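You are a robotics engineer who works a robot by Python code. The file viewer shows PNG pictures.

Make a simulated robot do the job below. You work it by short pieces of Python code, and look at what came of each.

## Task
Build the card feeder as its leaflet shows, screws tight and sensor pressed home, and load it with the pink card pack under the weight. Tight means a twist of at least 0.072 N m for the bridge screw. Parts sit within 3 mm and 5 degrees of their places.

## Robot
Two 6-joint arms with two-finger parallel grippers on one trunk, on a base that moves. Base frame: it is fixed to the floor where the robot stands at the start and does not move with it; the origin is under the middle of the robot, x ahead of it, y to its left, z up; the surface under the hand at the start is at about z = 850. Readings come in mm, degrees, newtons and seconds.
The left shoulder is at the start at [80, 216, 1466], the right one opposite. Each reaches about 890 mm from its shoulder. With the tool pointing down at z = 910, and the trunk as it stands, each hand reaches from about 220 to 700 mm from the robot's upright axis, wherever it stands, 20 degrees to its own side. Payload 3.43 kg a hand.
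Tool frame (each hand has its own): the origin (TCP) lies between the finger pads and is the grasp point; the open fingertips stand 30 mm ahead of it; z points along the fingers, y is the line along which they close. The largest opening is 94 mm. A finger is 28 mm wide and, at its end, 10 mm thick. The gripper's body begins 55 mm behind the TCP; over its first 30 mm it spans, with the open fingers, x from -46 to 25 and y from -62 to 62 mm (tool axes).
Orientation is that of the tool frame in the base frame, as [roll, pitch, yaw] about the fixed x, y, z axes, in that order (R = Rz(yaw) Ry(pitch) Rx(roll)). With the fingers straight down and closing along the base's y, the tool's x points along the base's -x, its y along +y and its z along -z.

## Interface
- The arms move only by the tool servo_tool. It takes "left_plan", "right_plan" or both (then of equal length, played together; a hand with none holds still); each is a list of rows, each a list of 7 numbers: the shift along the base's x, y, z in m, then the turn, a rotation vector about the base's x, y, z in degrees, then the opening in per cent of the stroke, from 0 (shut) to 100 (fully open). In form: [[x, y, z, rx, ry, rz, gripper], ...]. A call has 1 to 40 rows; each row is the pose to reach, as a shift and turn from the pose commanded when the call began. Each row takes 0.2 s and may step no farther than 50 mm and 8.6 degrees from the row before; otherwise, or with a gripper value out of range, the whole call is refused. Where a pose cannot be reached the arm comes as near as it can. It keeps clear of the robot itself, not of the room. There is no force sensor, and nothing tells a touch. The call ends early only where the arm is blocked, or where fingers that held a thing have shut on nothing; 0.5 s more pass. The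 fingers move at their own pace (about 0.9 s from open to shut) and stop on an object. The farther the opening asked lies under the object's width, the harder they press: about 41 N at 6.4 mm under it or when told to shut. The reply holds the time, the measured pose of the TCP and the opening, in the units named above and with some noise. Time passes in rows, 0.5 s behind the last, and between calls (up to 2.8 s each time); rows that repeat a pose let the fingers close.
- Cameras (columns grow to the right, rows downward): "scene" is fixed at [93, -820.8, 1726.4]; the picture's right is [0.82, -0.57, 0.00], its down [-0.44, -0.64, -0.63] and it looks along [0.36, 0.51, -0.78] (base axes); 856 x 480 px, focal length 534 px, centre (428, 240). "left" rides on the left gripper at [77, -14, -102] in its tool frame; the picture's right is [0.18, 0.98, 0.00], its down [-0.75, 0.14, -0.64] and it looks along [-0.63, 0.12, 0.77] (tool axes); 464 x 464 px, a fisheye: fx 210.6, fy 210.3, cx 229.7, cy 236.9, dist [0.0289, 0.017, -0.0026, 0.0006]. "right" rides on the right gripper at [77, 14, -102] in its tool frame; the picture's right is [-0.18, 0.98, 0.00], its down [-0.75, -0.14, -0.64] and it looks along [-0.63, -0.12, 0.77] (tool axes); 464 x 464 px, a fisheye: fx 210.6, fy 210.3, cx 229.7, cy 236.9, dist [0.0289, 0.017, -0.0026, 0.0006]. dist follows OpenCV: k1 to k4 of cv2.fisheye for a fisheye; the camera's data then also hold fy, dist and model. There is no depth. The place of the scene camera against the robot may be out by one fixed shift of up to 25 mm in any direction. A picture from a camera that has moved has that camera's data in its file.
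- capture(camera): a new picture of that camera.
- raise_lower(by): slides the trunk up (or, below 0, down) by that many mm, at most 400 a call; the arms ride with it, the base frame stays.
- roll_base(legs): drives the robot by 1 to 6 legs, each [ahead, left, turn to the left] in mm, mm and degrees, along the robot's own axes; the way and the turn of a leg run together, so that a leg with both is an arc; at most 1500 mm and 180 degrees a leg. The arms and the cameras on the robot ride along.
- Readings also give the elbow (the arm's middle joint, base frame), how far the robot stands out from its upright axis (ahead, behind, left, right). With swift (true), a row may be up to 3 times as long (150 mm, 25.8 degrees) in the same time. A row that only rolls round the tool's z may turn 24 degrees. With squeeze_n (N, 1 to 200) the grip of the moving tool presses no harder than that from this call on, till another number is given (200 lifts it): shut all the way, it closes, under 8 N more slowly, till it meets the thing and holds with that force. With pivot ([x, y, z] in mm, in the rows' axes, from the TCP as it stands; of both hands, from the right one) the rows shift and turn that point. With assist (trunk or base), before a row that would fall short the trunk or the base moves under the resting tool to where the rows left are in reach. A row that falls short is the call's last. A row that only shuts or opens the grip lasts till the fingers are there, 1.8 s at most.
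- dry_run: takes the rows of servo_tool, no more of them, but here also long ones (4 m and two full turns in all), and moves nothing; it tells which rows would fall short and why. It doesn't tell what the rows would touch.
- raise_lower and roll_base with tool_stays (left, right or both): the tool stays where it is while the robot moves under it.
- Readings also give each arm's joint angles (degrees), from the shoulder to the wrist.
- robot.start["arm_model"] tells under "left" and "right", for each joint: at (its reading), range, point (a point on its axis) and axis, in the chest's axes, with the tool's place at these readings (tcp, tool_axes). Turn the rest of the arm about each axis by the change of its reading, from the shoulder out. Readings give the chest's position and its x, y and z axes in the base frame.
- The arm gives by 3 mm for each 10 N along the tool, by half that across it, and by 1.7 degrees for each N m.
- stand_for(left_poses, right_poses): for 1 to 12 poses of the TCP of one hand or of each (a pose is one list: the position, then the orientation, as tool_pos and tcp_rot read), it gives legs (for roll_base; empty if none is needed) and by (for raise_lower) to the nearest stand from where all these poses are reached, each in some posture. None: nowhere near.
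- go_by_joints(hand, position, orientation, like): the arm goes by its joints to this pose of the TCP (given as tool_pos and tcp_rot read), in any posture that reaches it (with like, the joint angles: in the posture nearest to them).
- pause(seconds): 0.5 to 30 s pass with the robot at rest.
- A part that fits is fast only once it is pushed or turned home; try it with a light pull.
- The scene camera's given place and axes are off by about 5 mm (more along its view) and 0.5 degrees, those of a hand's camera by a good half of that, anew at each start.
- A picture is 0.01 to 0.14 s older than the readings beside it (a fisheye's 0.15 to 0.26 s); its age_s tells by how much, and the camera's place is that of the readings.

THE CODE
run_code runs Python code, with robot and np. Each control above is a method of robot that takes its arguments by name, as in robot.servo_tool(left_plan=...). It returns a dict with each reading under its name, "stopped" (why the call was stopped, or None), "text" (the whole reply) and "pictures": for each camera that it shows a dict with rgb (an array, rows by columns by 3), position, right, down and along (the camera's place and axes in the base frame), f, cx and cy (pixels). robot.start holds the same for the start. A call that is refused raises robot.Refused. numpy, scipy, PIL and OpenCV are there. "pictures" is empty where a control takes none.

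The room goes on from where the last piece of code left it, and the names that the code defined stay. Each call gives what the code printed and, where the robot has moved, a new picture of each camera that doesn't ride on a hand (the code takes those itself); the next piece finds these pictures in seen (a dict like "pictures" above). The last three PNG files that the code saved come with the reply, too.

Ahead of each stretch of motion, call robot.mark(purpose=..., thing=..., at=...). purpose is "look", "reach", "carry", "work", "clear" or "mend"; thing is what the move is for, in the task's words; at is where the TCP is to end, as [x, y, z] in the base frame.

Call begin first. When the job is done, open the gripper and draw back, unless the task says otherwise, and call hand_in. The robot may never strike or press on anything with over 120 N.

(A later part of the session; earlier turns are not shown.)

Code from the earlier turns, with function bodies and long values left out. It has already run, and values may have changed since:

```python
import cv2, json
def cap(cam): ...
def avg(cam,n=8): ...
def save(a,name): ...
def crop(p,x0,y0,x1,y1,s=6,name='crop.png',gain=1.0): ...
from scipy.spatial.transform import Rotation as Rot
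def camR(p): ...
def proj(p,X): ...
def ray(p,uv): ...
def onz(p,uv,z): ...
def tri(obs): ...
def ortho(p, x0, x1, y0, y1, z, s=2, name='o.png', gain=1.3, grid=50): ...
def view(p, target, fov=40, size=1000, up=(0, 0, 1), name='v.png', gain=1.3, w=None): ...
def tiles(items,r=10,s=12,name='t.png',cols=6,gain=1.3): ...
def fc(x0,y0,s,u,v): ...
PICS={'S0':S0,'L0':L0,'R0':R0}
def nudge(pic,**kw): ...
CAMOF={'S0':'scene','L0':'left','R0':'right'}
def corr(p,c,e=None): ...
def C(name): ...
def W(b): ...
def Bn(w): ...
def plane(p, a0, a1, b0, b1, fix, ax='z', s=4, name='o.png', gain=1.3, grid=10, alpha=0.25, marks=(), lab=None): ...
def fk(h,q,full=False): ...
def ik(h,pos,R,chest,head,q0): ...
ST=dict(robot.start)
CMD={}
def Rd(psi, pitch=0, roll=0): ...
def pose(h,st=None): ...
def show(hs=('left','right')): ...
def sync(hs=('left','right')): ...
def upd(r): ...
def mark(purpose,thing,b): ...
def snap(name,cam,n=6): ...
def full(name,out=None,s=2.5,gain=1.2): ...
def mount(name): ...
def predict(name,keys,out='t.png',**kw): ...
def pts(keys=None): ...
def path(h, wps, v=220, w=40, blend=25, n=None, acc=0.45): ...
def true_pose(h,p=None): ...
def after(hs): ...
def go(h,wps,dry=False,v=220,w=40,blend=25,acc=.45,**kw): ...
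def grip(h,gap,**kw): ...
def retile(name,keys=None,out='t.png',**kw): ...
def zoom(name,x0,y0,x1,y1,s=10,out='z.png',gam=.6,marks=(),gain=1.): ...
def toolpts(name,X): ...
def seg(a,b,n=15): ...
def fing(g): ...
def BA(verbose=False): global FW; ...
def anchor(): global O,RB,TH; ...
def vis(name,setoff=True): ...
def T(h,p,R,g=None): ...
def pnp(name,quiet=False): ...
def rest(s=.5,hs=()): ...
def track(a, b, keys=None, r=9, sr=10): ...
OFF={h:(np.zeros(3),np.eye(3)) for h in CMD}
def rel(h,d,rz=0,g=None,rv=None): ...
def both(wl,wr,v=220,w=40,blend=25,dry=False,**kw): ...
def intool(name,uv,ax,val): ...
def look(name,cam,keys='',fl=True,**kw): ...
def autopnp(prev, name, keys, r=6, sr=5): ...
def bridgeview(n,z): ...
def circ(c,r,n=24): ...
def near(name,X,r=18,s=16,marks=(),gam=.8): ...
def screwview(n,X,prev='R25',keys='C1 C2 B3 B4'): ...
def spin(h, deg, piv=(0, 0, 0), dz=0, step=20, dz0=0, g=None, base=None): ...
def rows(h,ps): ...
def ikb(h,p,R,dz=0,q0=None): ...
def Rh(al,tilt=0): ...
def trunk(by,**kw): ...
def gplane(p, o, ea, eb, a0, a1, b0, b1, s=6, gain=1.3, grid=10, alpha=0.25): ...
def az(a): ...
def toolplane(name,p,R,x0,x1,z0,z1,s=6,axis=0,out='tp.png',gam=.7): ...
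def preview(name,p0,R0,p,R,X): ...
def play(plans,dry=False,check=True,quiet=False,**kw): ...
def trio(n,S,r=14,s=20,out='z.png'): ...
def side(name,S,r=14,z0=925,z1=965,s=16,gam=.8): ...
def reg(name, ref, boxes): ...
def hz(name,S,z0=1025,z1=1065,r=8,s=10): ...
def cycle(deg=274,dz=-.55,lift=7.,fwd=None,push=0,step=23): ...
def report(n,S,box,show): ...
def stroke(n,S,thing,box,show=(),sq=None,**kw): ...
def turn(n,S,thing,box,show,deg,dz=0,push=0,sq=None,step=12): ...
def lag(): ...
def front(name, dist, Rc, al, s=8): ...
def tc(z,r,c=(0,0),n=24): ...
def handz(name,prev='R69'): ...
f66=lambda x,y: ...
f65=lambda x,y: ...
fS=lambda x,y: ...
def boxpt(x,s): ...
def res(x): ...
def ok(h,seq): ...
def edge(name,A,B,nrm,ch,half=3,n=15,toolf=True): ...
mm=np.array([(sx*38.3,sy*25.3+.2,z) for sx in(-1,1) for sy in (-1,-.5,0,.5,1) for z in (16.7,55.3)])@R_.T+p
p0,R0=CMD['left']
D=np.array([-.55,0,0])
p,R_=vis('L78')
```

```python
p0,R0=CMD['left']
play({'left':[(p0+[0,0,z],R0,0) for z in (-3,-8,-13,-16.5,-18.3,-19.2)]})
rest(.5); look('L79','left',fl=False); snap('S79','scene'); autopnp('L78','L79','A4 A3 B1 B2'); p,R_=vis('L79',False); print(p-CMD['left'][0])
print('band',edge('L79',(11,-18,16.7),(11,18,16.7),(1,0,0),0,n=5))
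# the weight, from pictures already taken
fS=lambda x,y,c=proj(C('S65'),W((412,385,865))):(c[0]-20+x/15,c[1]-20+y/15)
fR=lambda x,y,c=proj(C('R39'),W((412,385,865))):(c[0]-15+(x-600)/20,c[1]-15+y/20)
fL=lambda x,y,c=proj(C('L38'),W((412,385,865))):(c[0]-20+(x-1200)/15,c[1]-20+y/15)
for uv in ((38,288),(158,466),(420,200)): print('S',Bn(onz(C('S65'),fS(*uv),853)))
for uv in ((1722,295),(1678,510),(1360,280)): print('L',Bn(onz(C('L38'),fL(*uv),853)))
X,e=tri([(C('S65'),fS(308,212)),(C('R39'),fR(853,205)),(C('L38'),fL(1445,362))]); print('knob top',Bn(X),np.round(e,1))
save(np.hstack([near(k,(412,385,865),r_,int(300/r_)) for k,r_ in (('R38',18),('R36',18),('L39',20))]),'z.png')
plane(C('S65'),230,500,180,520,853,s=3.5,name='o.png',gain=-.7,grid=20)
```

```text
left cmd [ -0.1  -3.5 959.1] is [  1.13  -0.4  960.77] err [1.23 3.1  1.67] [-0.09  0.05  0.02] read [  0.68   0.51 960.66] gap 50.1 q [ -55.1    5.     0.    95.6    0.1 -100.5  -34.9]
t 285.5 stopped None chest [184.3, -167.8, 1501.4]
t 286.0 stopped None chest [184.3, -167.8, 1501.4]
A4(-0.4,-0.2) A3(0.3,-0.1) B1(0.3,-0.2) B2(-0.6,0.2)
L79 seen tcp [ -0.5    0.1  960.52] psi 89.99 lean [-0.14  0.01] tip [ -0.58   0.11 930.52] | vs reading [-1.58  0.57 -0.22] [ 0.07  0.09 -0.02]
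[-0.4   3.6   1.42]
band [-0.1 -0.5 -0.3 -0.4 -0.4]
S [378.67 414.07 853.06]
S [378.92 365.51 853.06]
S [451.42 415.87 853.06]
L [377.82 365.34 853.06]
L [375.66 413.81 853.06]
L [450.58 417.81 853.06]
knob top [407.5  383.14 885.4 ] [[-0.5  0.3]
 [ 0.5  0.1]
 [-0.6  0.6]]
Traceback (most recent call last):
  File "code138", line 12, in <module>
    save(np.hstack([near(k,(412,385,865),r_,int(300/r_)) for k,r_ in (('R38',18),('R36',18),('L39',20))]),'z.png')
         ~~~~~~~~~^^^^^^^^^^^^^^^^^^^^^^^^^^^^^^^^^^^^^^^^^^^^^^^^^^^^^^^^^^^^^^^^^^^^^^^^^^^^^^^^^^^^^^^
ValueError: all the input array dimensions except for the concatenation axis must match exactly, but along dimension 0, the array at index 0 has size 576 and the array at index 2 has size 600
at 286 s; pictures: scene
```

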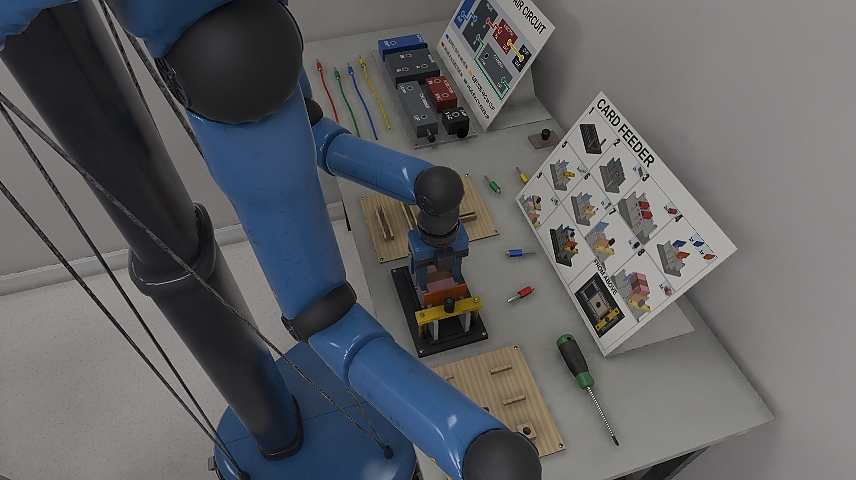

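```python
WC=np.array([414.7,391,850.])
mk_=circ(WC+[0,0,28],10)+circ(WC+[0,0,3],7)
save(np.hstack([near(k,WC+[0,0,15],r_,int(240/r_),marks=mk_) for k,r_ in (('R38',15),('R39',15),('L38',15),('S65',15))]),'z.png')
plane(C('S65'),230,500,180,520,853,s=3.5,name='o.png',gain=-.7,grid=20)
view(C('L75'),W((300,150,900)),40,800,name='v.png')
for pi in (25,30,35):
    R_=Rd(182,-pi); tcp=WC+[0,0,19]-R_[:,2]*19
    R2=Rd(90,-pi); t2=np.array([.4,.3,944+19])-R2[:,2]*19
    for dz in (0,-30,-50): print(pi,dz,np.round(tcp),ikb('left',tcp,R_,dz),ikb('left',t2+[0,0,35],R2,dz))
```

```text
25 0 [407. 391. 886.] (array([  7.1 ,  45.86,   0.  ,  12.47,   3.98, -32.87,  -8.08]), np.float64(11.170737693986)) (array([-45.2 ,  -5.42,   0.  , 113.54,  17.37, -89.86, -42.16]), np.float64(1.5005809852932125e-13))
25 -30 [407. 391. 886.] (array([  7.12,  40.65,   0.  ,  28.23,   3.18, -44.03,  -7.07]), np.float64(3.1135259975637624e-13)) (array([-45.2 ,  -4.23,   0.  , 117.87,  17.44, -95.13, -40.51]), np.float64(3.4886200909163984e-13))
25 -50 [407. 391. 886.] (array([  7.12,  37.07,   0.  ,  38.9 ,   2.84, -51.1 ,  -6.56]), np.float64(1.2827910850439706e-12)) (array([-45.2 ,  -3.16,   0.  , 120.55,  17.58, -98.7 , -39.38]), np.float64(3.0107979788828923e-13))
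30 0 [405. 391. 885.] (array([  7.28,  44.5 ,   0.  ,  12.47,   5.9 , -27.03,  -9.96]), np.float64(3.8094214390594656)) (array([-42.89,  -7.58,   0.  , 114.03,  21.61, -85.39, -44.95]), np.float64(2.608041713194088e-13))
30 -30 [405. 391. 885.] (array([  7.29,  35.34,   0.  ,  36.41,   4.05, -41.94,  -7.73]), np.float64(5.913265244510226e-12)) (array([-42.89,  -6.52,   0.  , 118.51,  21.54, -90.54, -42.91]), np.float64(4.036630703575403e-13))
30 -50 [405. 391. 885.] (array([  7.29,  32.85,   0.  ,  44.75,   3.65, -47.77,  -7.17]), np.float64(1.7148036511737647e-13)) (array([-42.89,  -5.55,   0.  , 121.29,  21.6 , -94.03, -41.53]), np.float64(3.032082606754468e-13))
35 0 [404. 391. 885.] (array([  7.47,  39.13,   0.  ,  20.72,   7.55, -25.17, -11.45]), np.float64(3.656120970388139e-13)) (array([-40.53,  -9.57,   0.  , 114.  ,  26.25, -81.04, -48.31]), np.float64(3.081328085310128e-13))
35 -30 [404. 391. 885.] (array([  7.46,  31.58,   0.  ,  41.09,   5.22, -37.92,  -8.73]), np.float64(4.797207913430965e-13)) (array([-40.53,  -8.68,   0.  , 118.64,  25.97, -86.  , -45.86]), np.float64(3.938882193491367e-13))
35 -50 [404. 391. 885.] (array([  7.46,  29.45,   0.  ,  48.61,   4.67, -43.29,  -8.01]), np.float64(2.4717799299731044e-13)) (array([-40.53,  -7.82,   0.  , 121.54,  25.91, -89.38, -44.21]), np.float64(2.089431209646677e-13))
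at 286 s; pictures: z.png, o.png, v.png
```

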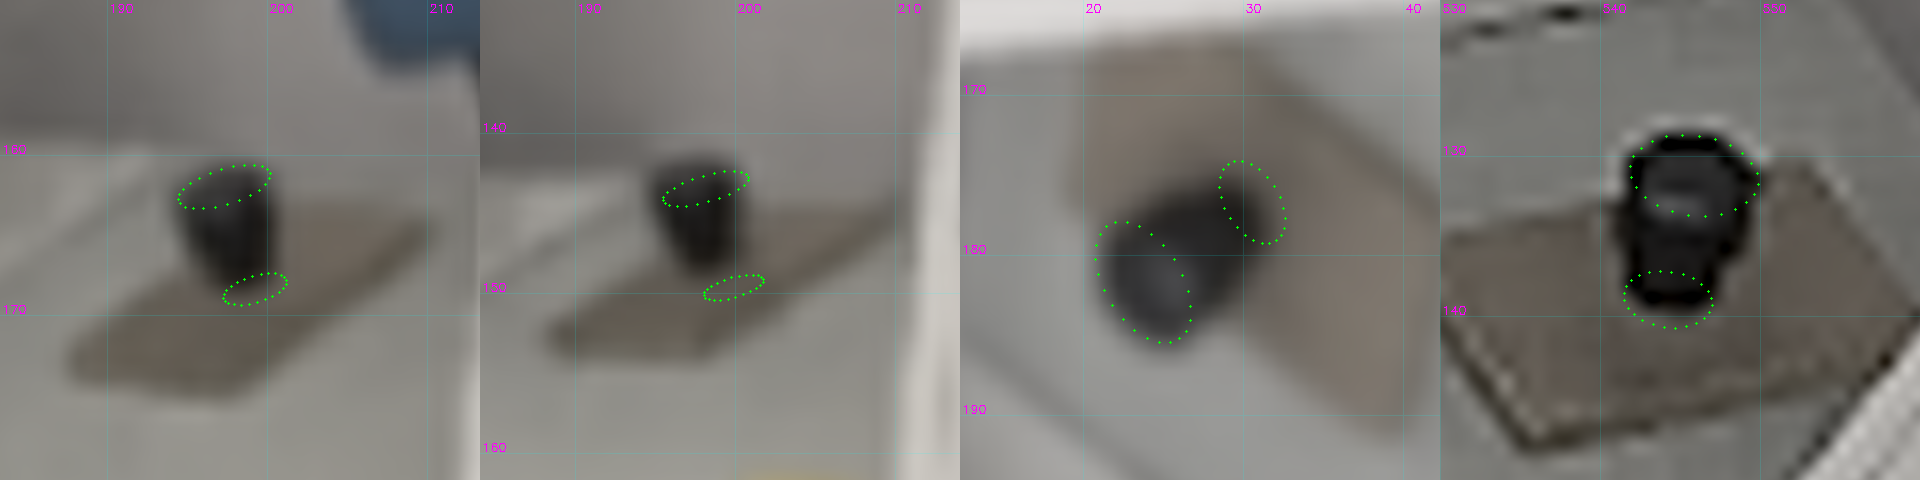

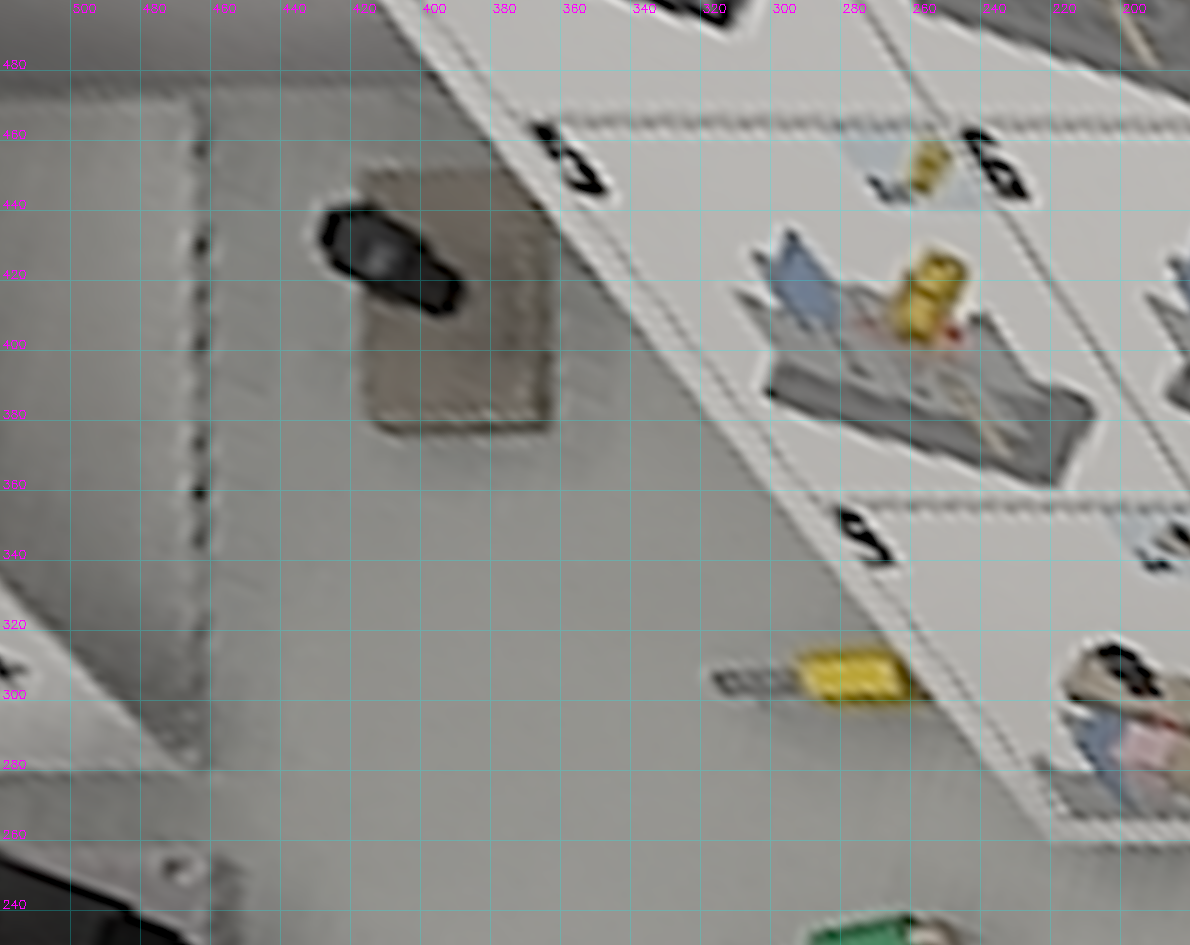

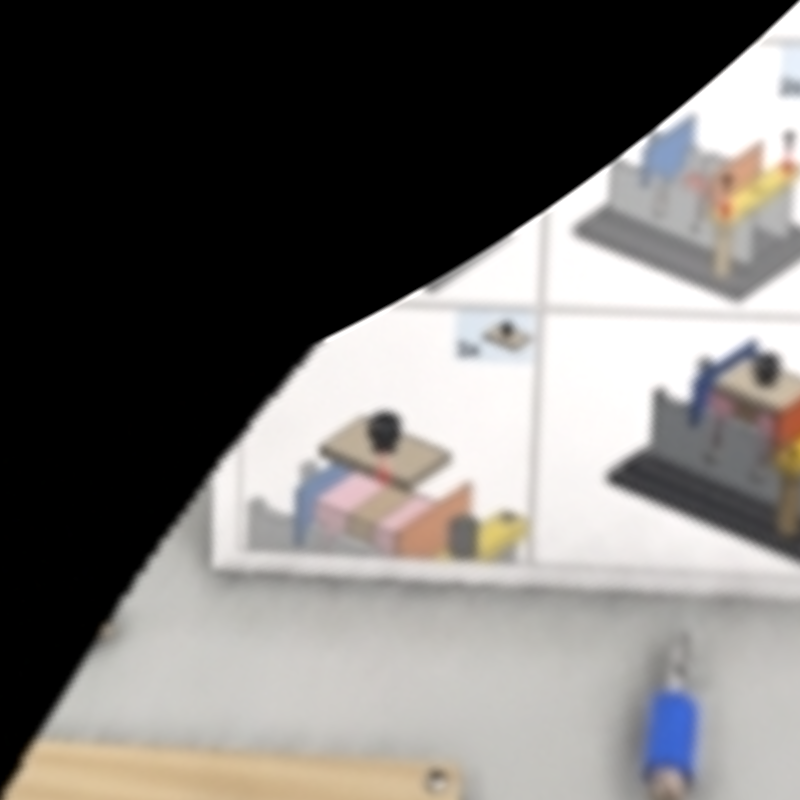

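```python
X,e=tri([(C('R39'),fc(0,0,2.5,420,209)),(C('S65'),(557,22)),(C('R38'),fc(0,0,2.5,411,242))]); print(Bn(X),np.round(e,1))
X,e=tri([(C('R39'),fc(0,0,2.5,402,412)),(C('S65'),(486,131)),(C('R38'),fc(0,0,2.5,395,462))]); print(Bn(X),np.round(e,1))
RW=Rd(207,-25); gW=WC+[0,0,21]-RW[:,2]*19
OFF['left']=(np.array([0,3.6,.7]),np.eye(3))
wp=[rel('left',(0,0,48),g=66),T('left',(140,215,1003),Rd(150,-14),50),T('left',(300,345,992),Rd(200,-24),44),T('left',gW+[0,0,95],RW,44)]
print(gW); go('left',wp,dry=True,blend=20)
print(ikb('left',gW,RW,-55))
```

```text
[ 447.16  491.68 1110.87] [[ 0.2  0.3]
 [-0.4 -0.1]
 [ 0.  -0.4]]
[280.11 459.9  859.62] [[ 0.4 -0.4]
 [-0.5 -0.4]
 [ 0.   0.5]]
[407.55 387.35 888.22]
every row is in reach
(array([  2.91,  38.43,   0.  ,  37.74, -12.3 , -53.73,  29.27]), np.float64(1.0274891146094325e-12))
at 286 s; pictures: scene
```

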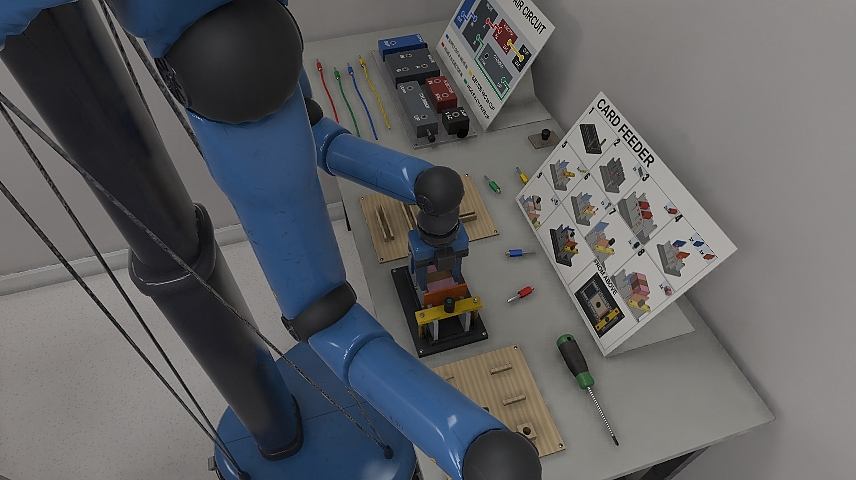

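```python
mark('clear','pink card pack',(.4,.3,961))
grip('left',66)
look('L80','left',fl=False)
mark('reach','weight',gW+[0,0,95])
go('left',wp,blend=20,w=42)
rest(.5,['left']); look('L81','left'); snap('S81','scene')
save(np.hstack([zoom('L80',150,60,325,275,4,None,gam=.7),near('S81',(0,-10,935),43,10)]),'z.png')
```

```text
left cmd [ -0.1  -3.5 959.1] is [ -0.69   0.93 959.89] err [-0.59  4.43  0.79] [0.04 0.06 0.17] read [ -1.19   0.76 960.16] gap 66.0 q [ -55.2    4.9    0.    95.6    0.1 -100.5  -34.8]
t 287.0 stopped None chest [184.4, -167.9, 1501.3]
left cmd [407.55 383.75 982.52] is [405.81 387.4  983.43] err [-1.73  3.65  0.91] [-0.23 -0.06 -0.  ] read [406.7  387.64 983.86] gap 43.9 q [  3.   35.    0.   51.5 -10.8 -63.8  26.7]
t 291.5 stopped None chest [184.3, -167.8, 1501.3]
left cmd [407.55 383.75 982.52] is [405.88 387.32 983.14] err [-1.66  3.56  0.62] [-0.23 -0.07 -0.05] read [406.73 387.54 983.66] gap 43.9 q [  3.   35.    0.   51.6 -10.7 -63.8  26.6]
t 292.0 stopped None chest [184.7, -167.8, 1501.4]
at 292 s; pictures: scene, L81.png, z.png
```

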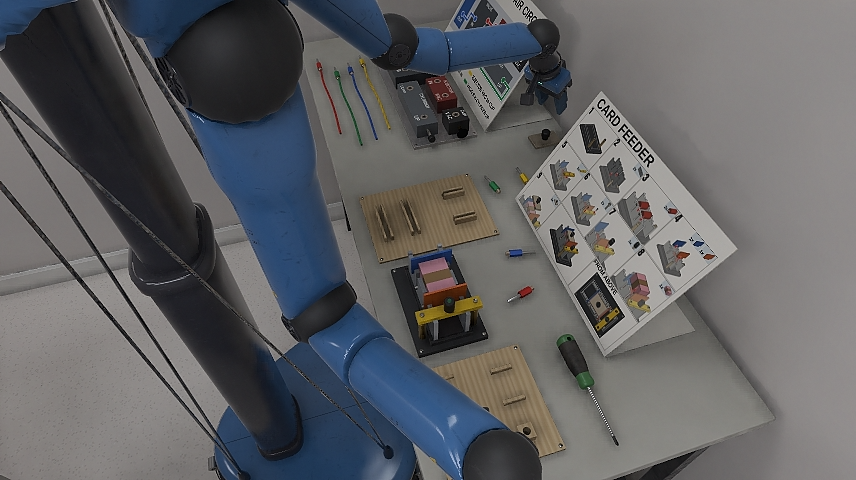

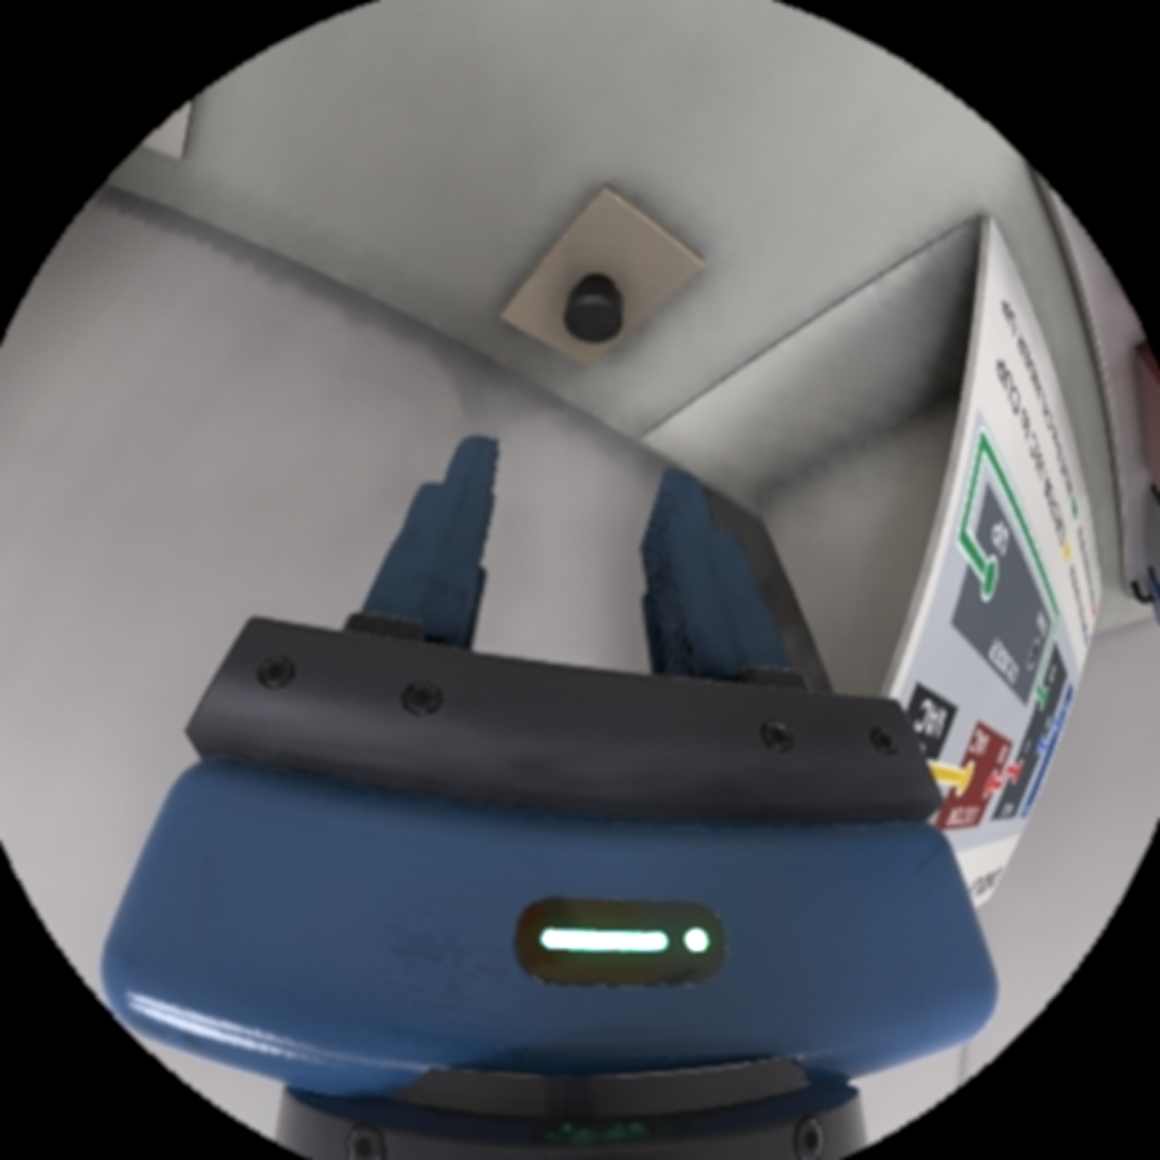

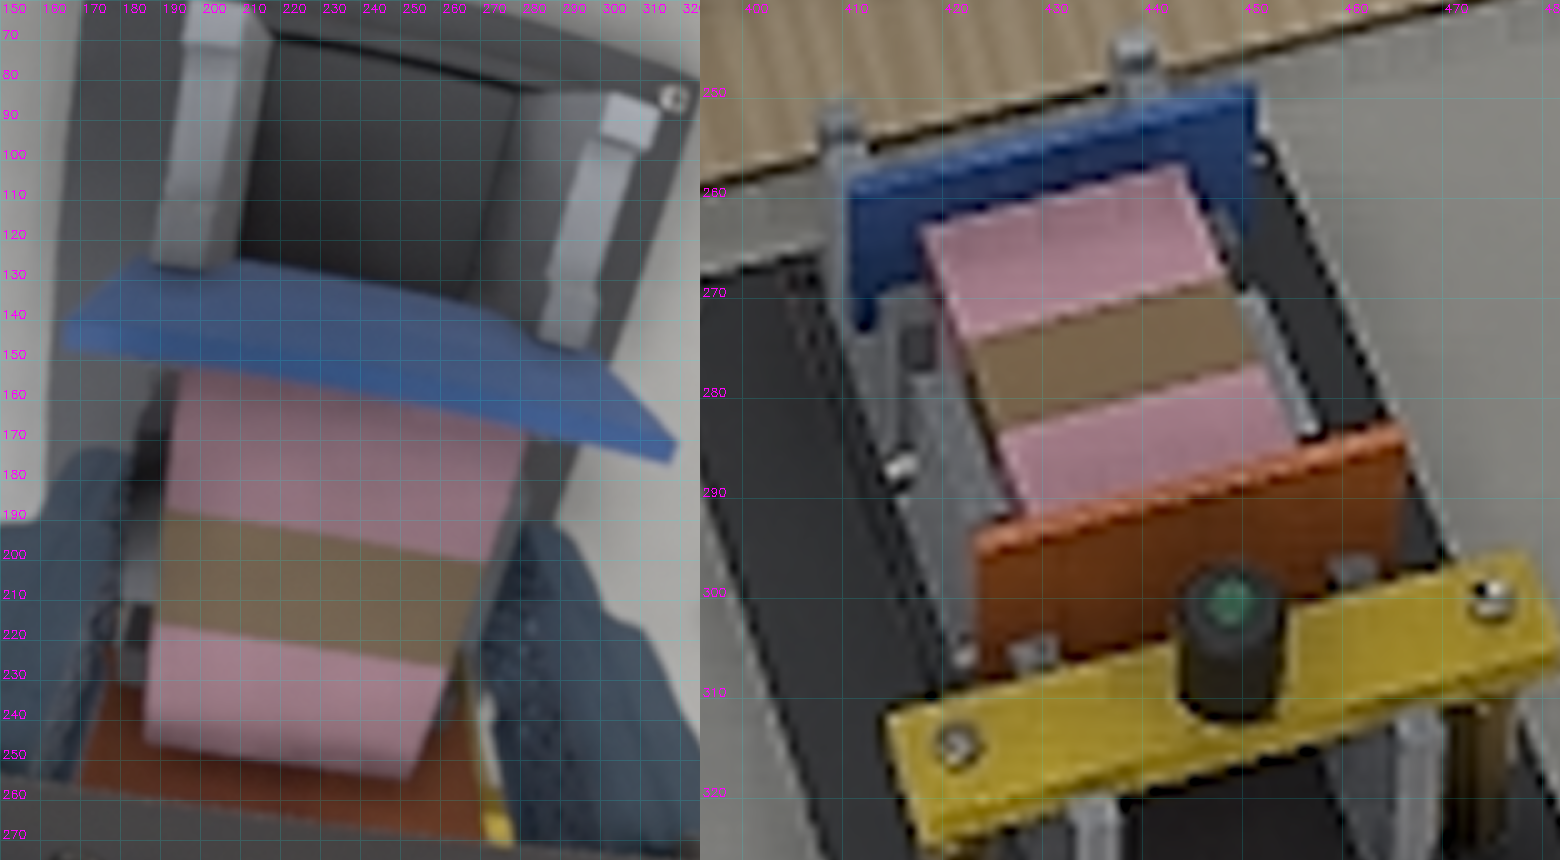

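```python
mark('reach','weight',gW+[0,0,40])
trunk(-55); rest(.5,['left']); look('L82','left'); snap('S82','scene')
save(np.hstack([plane(C(k),360,470,340,440,854,s=9,name=None,gain=-.7,grid=5) for k in ('L81','L82')]),'o.png')
save(np.hstack([side(k,WC,r=25,z0=835,z1=895,s=14,gam=.55) for k in ('L81','L82')]),'sd.png')
```

```text
left cmd [407.55 383.75 927.52] is [406.05 388.01 928.46] err [-1.5   4.25  0.94] [-0.27 -0.05 -0.03] read [407.65 387.94 928.16] gap 43.9 q [  3.   34.9   0.   51.7 -10.7 -63.9  26.6]
right cmd [ -71.34 -418.87  945.  ] is [ -70.71 -413.52  943.92] err [ 0.63  5.35 -1.08] [-0.03  0.02  0.  ] read [ -71.45 -414.77  943.66] gap 40.5 q [  63.7   -2.     0.   110.5   -0.1 -108.4   26.4]
t 293.2 stopped None chest [184.5, -167.9, 1446.0]
left cmd [407.55 383.75 927.52] is [406.29 388.11 928.09] err [-1.25  4.35  0.57] [-0.28 -0.01 -0.02] read [407.87 387.9  927.76] gap 43.9 q [  3.   34.9   0.   51.6 -10.7 -63.8  26.7]
t 293.7 stopped None chest [184.8, -168.1, 1446.0]
at 294 s; pictures: scene, L82.png, o.png, sd.png
```

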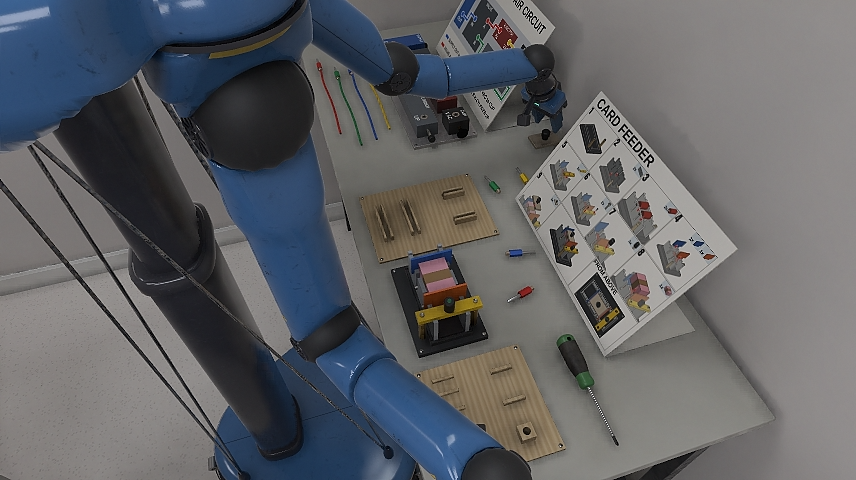

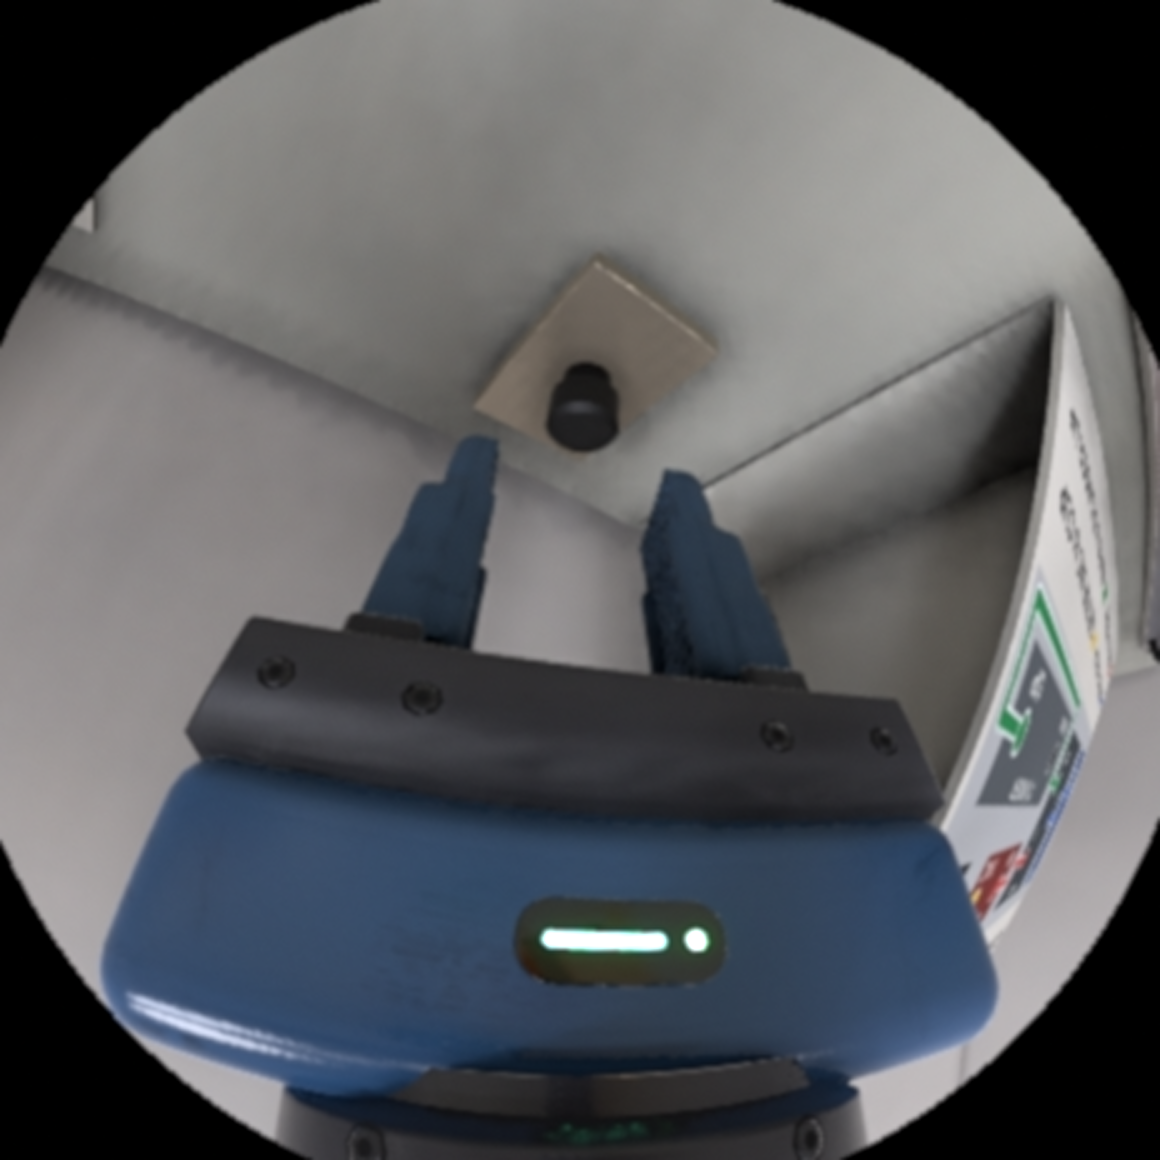

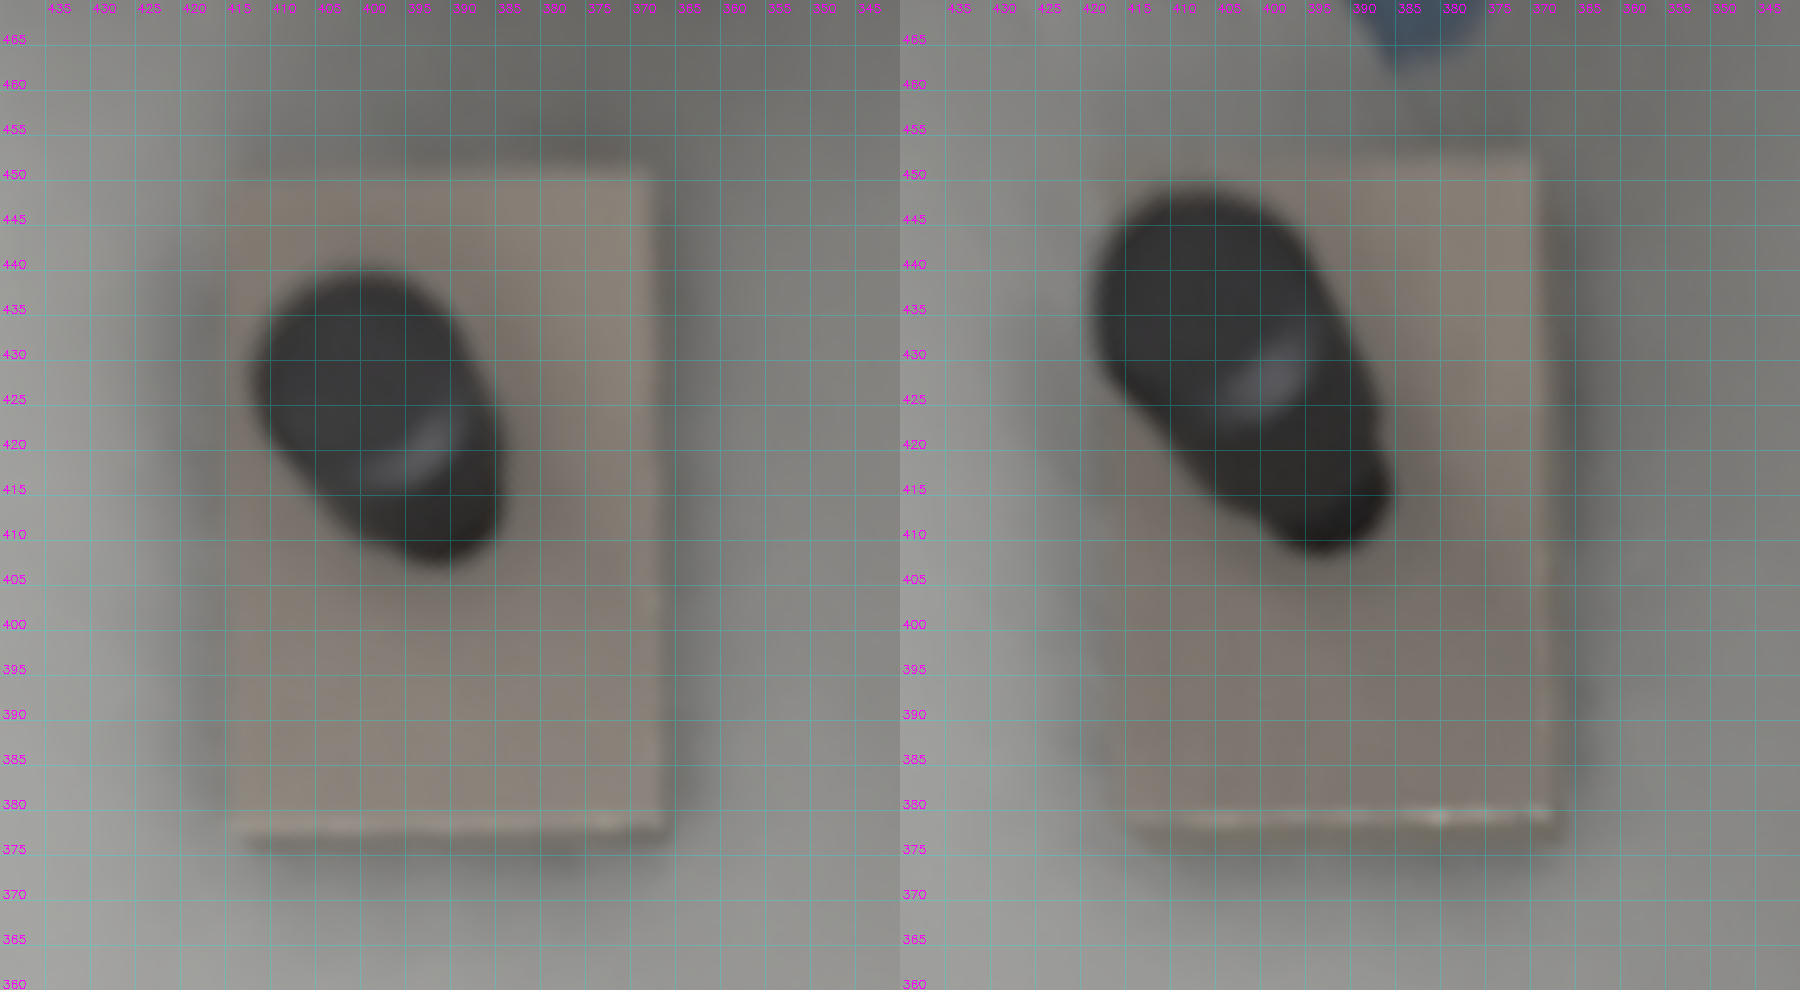

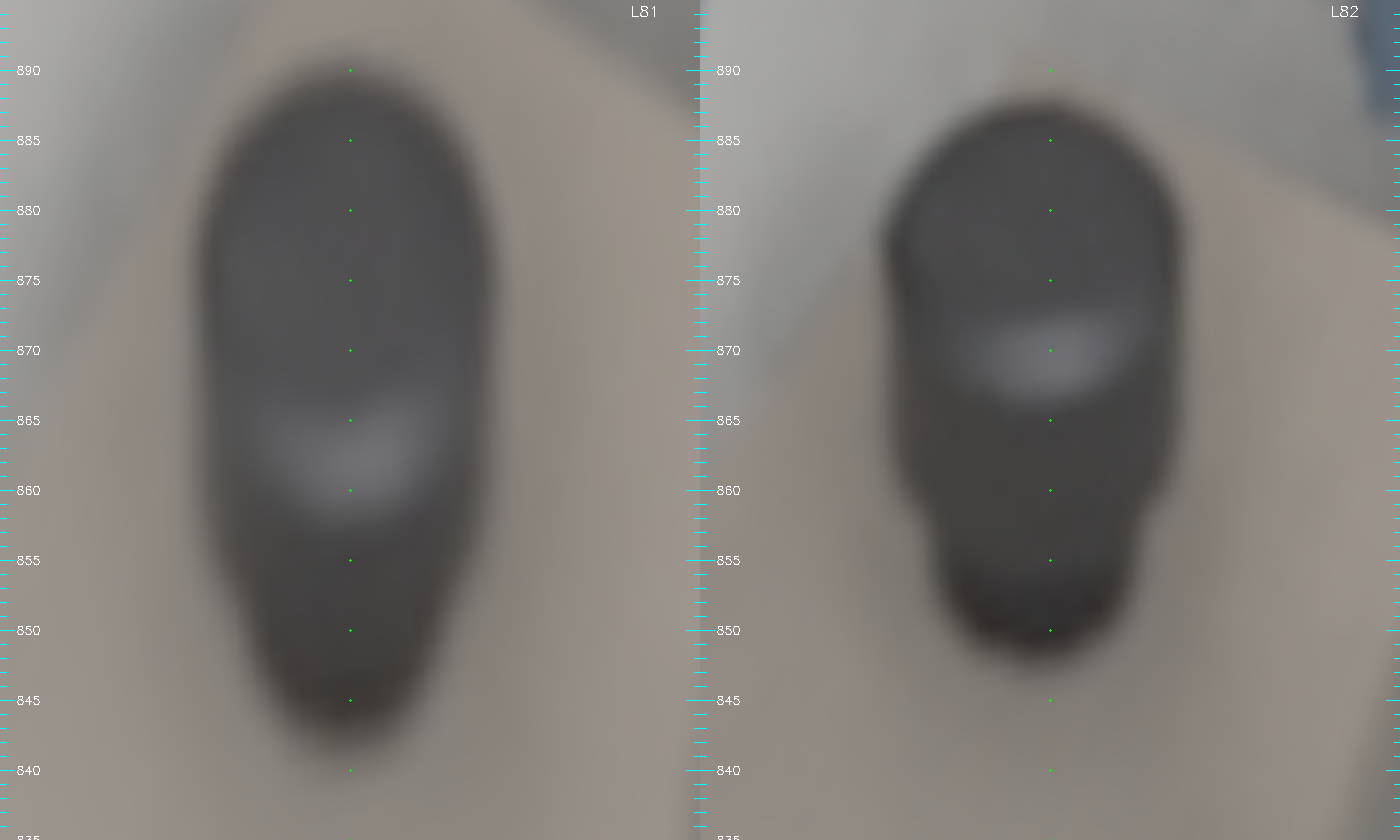

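```python
WC=np.array([414.7,391.8,850.]); KT=np.array([2,0,21.5]); gW=WC+[0,0,21]-RW@KT
OFF['left']=(np.array([-1.3,4.3,.6]),np.eye(3))
mark('reach','weight',gW)
go('left',[T('left',gW,RW)],v=90)
rest(.5,['left']); look('L83','left',fl=False)
def wpts(c,yaw,t=4.3):
    Rz=Rot.from_euler('z',yaw,degrees=True).as_matrix()
    P=[(sx*36.75,sy*24.25,t) for sx in (-1,1) for sy in (-1,-.5,0,.5,1)]+[(sx*36.75,sy*24.25,t) for sx in (-.5,0,.5) for sy in (-1,1)]+[(-36.75,sy*24.25,0) for sy in (-1,0,1)]+[(0,-24.25,0),(36.75,-24.25,0)]
    return np.r_[np.array(P)@Rz.T+c,circ(c+[0,0,28],10)]
zoom('L83',170,140,310,240,11,'z.png',gam=.7,marks=proj(C('L83'),W(wpts(WC,1.3))))
plane(C('L83'),360,470,340,440,854.3,s=9,name='o.png',gain=-.7,grid=5)
```

```text
left cmd [409.52 384.2  890.73] is [408.25 388.49 891.33] err [-1.27  4.29  0.6 ] [-0.17 -0.08  0.03] read [409.2  388.01 891.66] gap 43.9 q [  3.1  38.3   0.   38.8 -11.9 -54.5  28.8]
t 295.0 stopped None chest [184.8, -168.1, 1446.0]
left cmd [409.52 384.2  890.73] is [408.21 388.32 891.53] err [-1.31  4.12  0.8 ] [-0.18 -0.09  0.01] read [409.14 387.88 891.76] gap 43.9 q [  3.   38.2   0.   38.9 -11.8 -54.6  28.8]
t 295.5 stopped None chest [184.8, -168.1, 1446.0]
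at 296 s; pictures: scene, z.png, o.png
```

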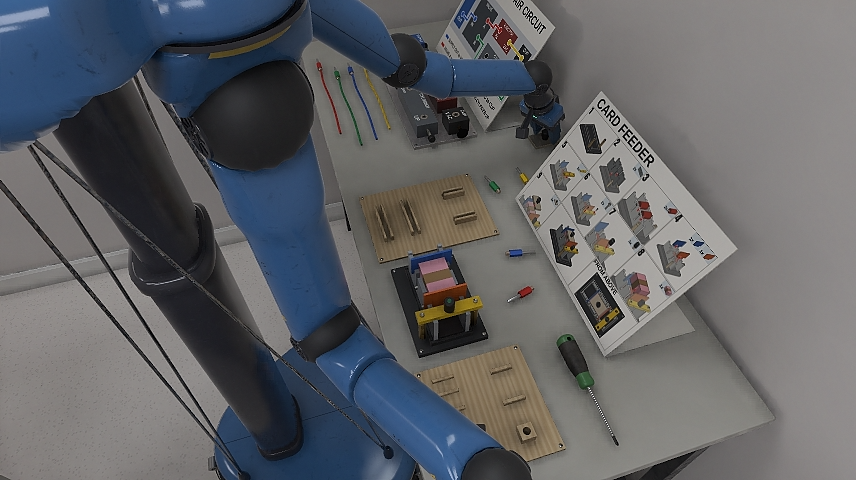

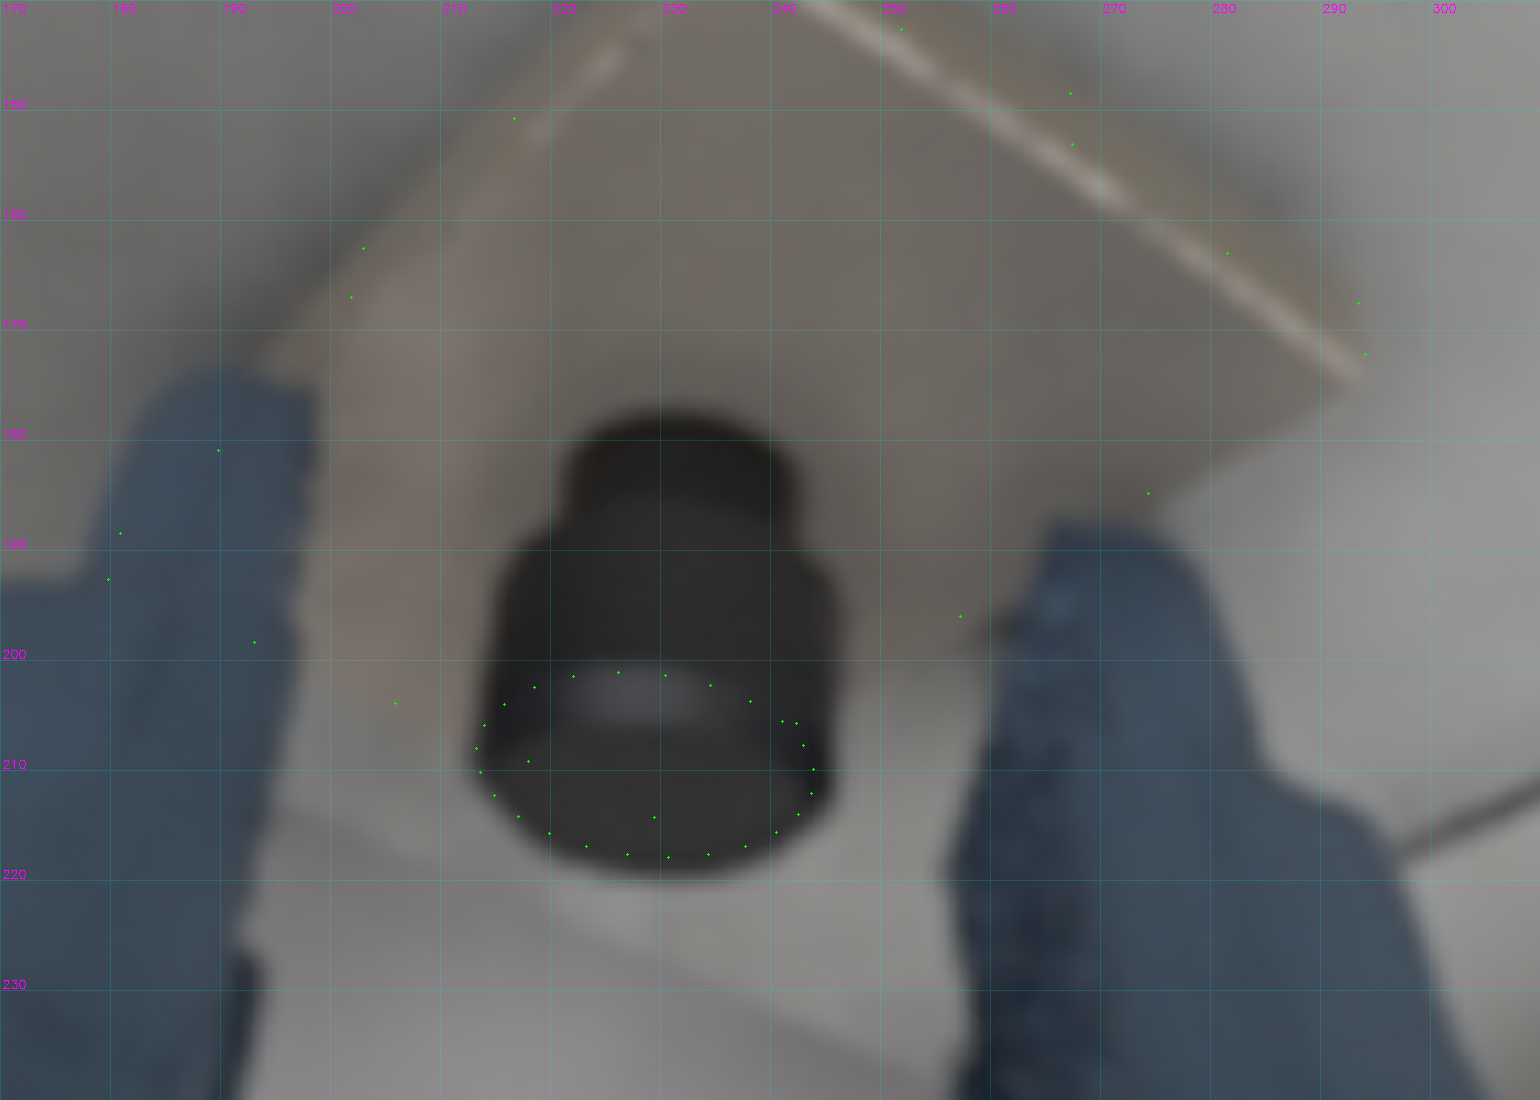

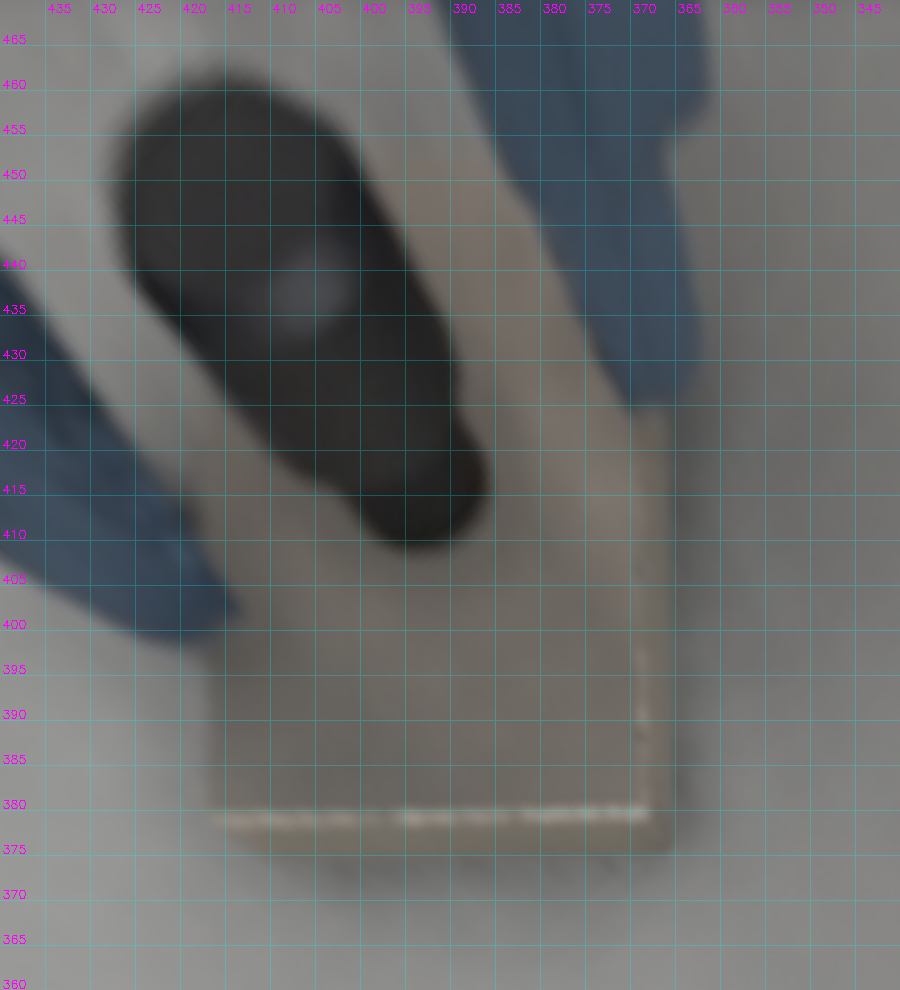

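```python
p83,R83=true_pose('left',PICS['L83']); WT=RW.T@(WC-p83); print(WT)
R2=Rot.from_euler('z',-91.3,degrees=True).as_matrix()@RW
t2=np.array([.4,.25,964])-R2@WT
OFF['left']=(np.array([-.3,3.8,.7]),np.eye(3))
wp=[rel('left',(0,0,35)),T('left',(265,335,1000),Rd(185,-25)),T('left',(100,160,1020),Rd(145,-25)),T('left',t2+[0,0,10],R2),T('left',t2,R2)]
r=go('left',wp+[T('left',t2-[0,0,21],R2)],dry=True)
assert 'every row' in r['text']
grip('left',0,squeeze_n=200)
assert 17<ST['left_finger_gap']<23
look('L84','left',fl=False)
mark('carry','weight',t2)
go('left',wp,v=200,w=36,blend=25,acc=.6)
rest(.5,['left']); look('L85','left'); snap('S85','scene')
save(np.hstack([zoom(k,170,120,310,240,4.5,None,gam=.7) for k in ('L83','L84','L85')]),'z.png')
save(near('S85',(0,-10,950),43,12),'z2.png')
```

```text
[10.88  0.15 40.75]
every row is in reach
left cmd [409.52 384.2  890.73] is [407.83 388.5  891.05] err [-1.69  4.3   0.32] [-0.09 -0.04  0.  ] read [408.79 387.98 891.36] gap 21.1 q [  3.   38.2   0.   38.7 -12.  -54.5  28.8]
t 296.5 stopped None chest [184.6, -168.1, 1446.0]
left cmd [  -2.63    3.02 1004.83] is [  -5.4     6.58 1006.  ] err [-2.77  3.57  1.17] [-0.01  0.1   0.28] read [  -4.32    8.06 1006.16] gap 21.1 q [-52.5  -6.6   0.  123.2   4.9 -92.1 -10.5]
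t 300.9 stopped None chest [184.8, -167.9, 1446.0]
left cmd [  -2.63    3.02 1004.83] is [  -5.12    6.41 1006.08] err [-2.48  3.4   1.25] [0.01 0.09 0.33] read [  -4.07    7.92 1006.36] gap 21.1 q [-52.4  -6.6   0.  123.3   4.9 -92.1 -10.5]
t 301.4 stopped None chest [184.7, -168.3, 1446.0]
at 301 s; pictures: scene, L85.png, z.png, z2.png
```

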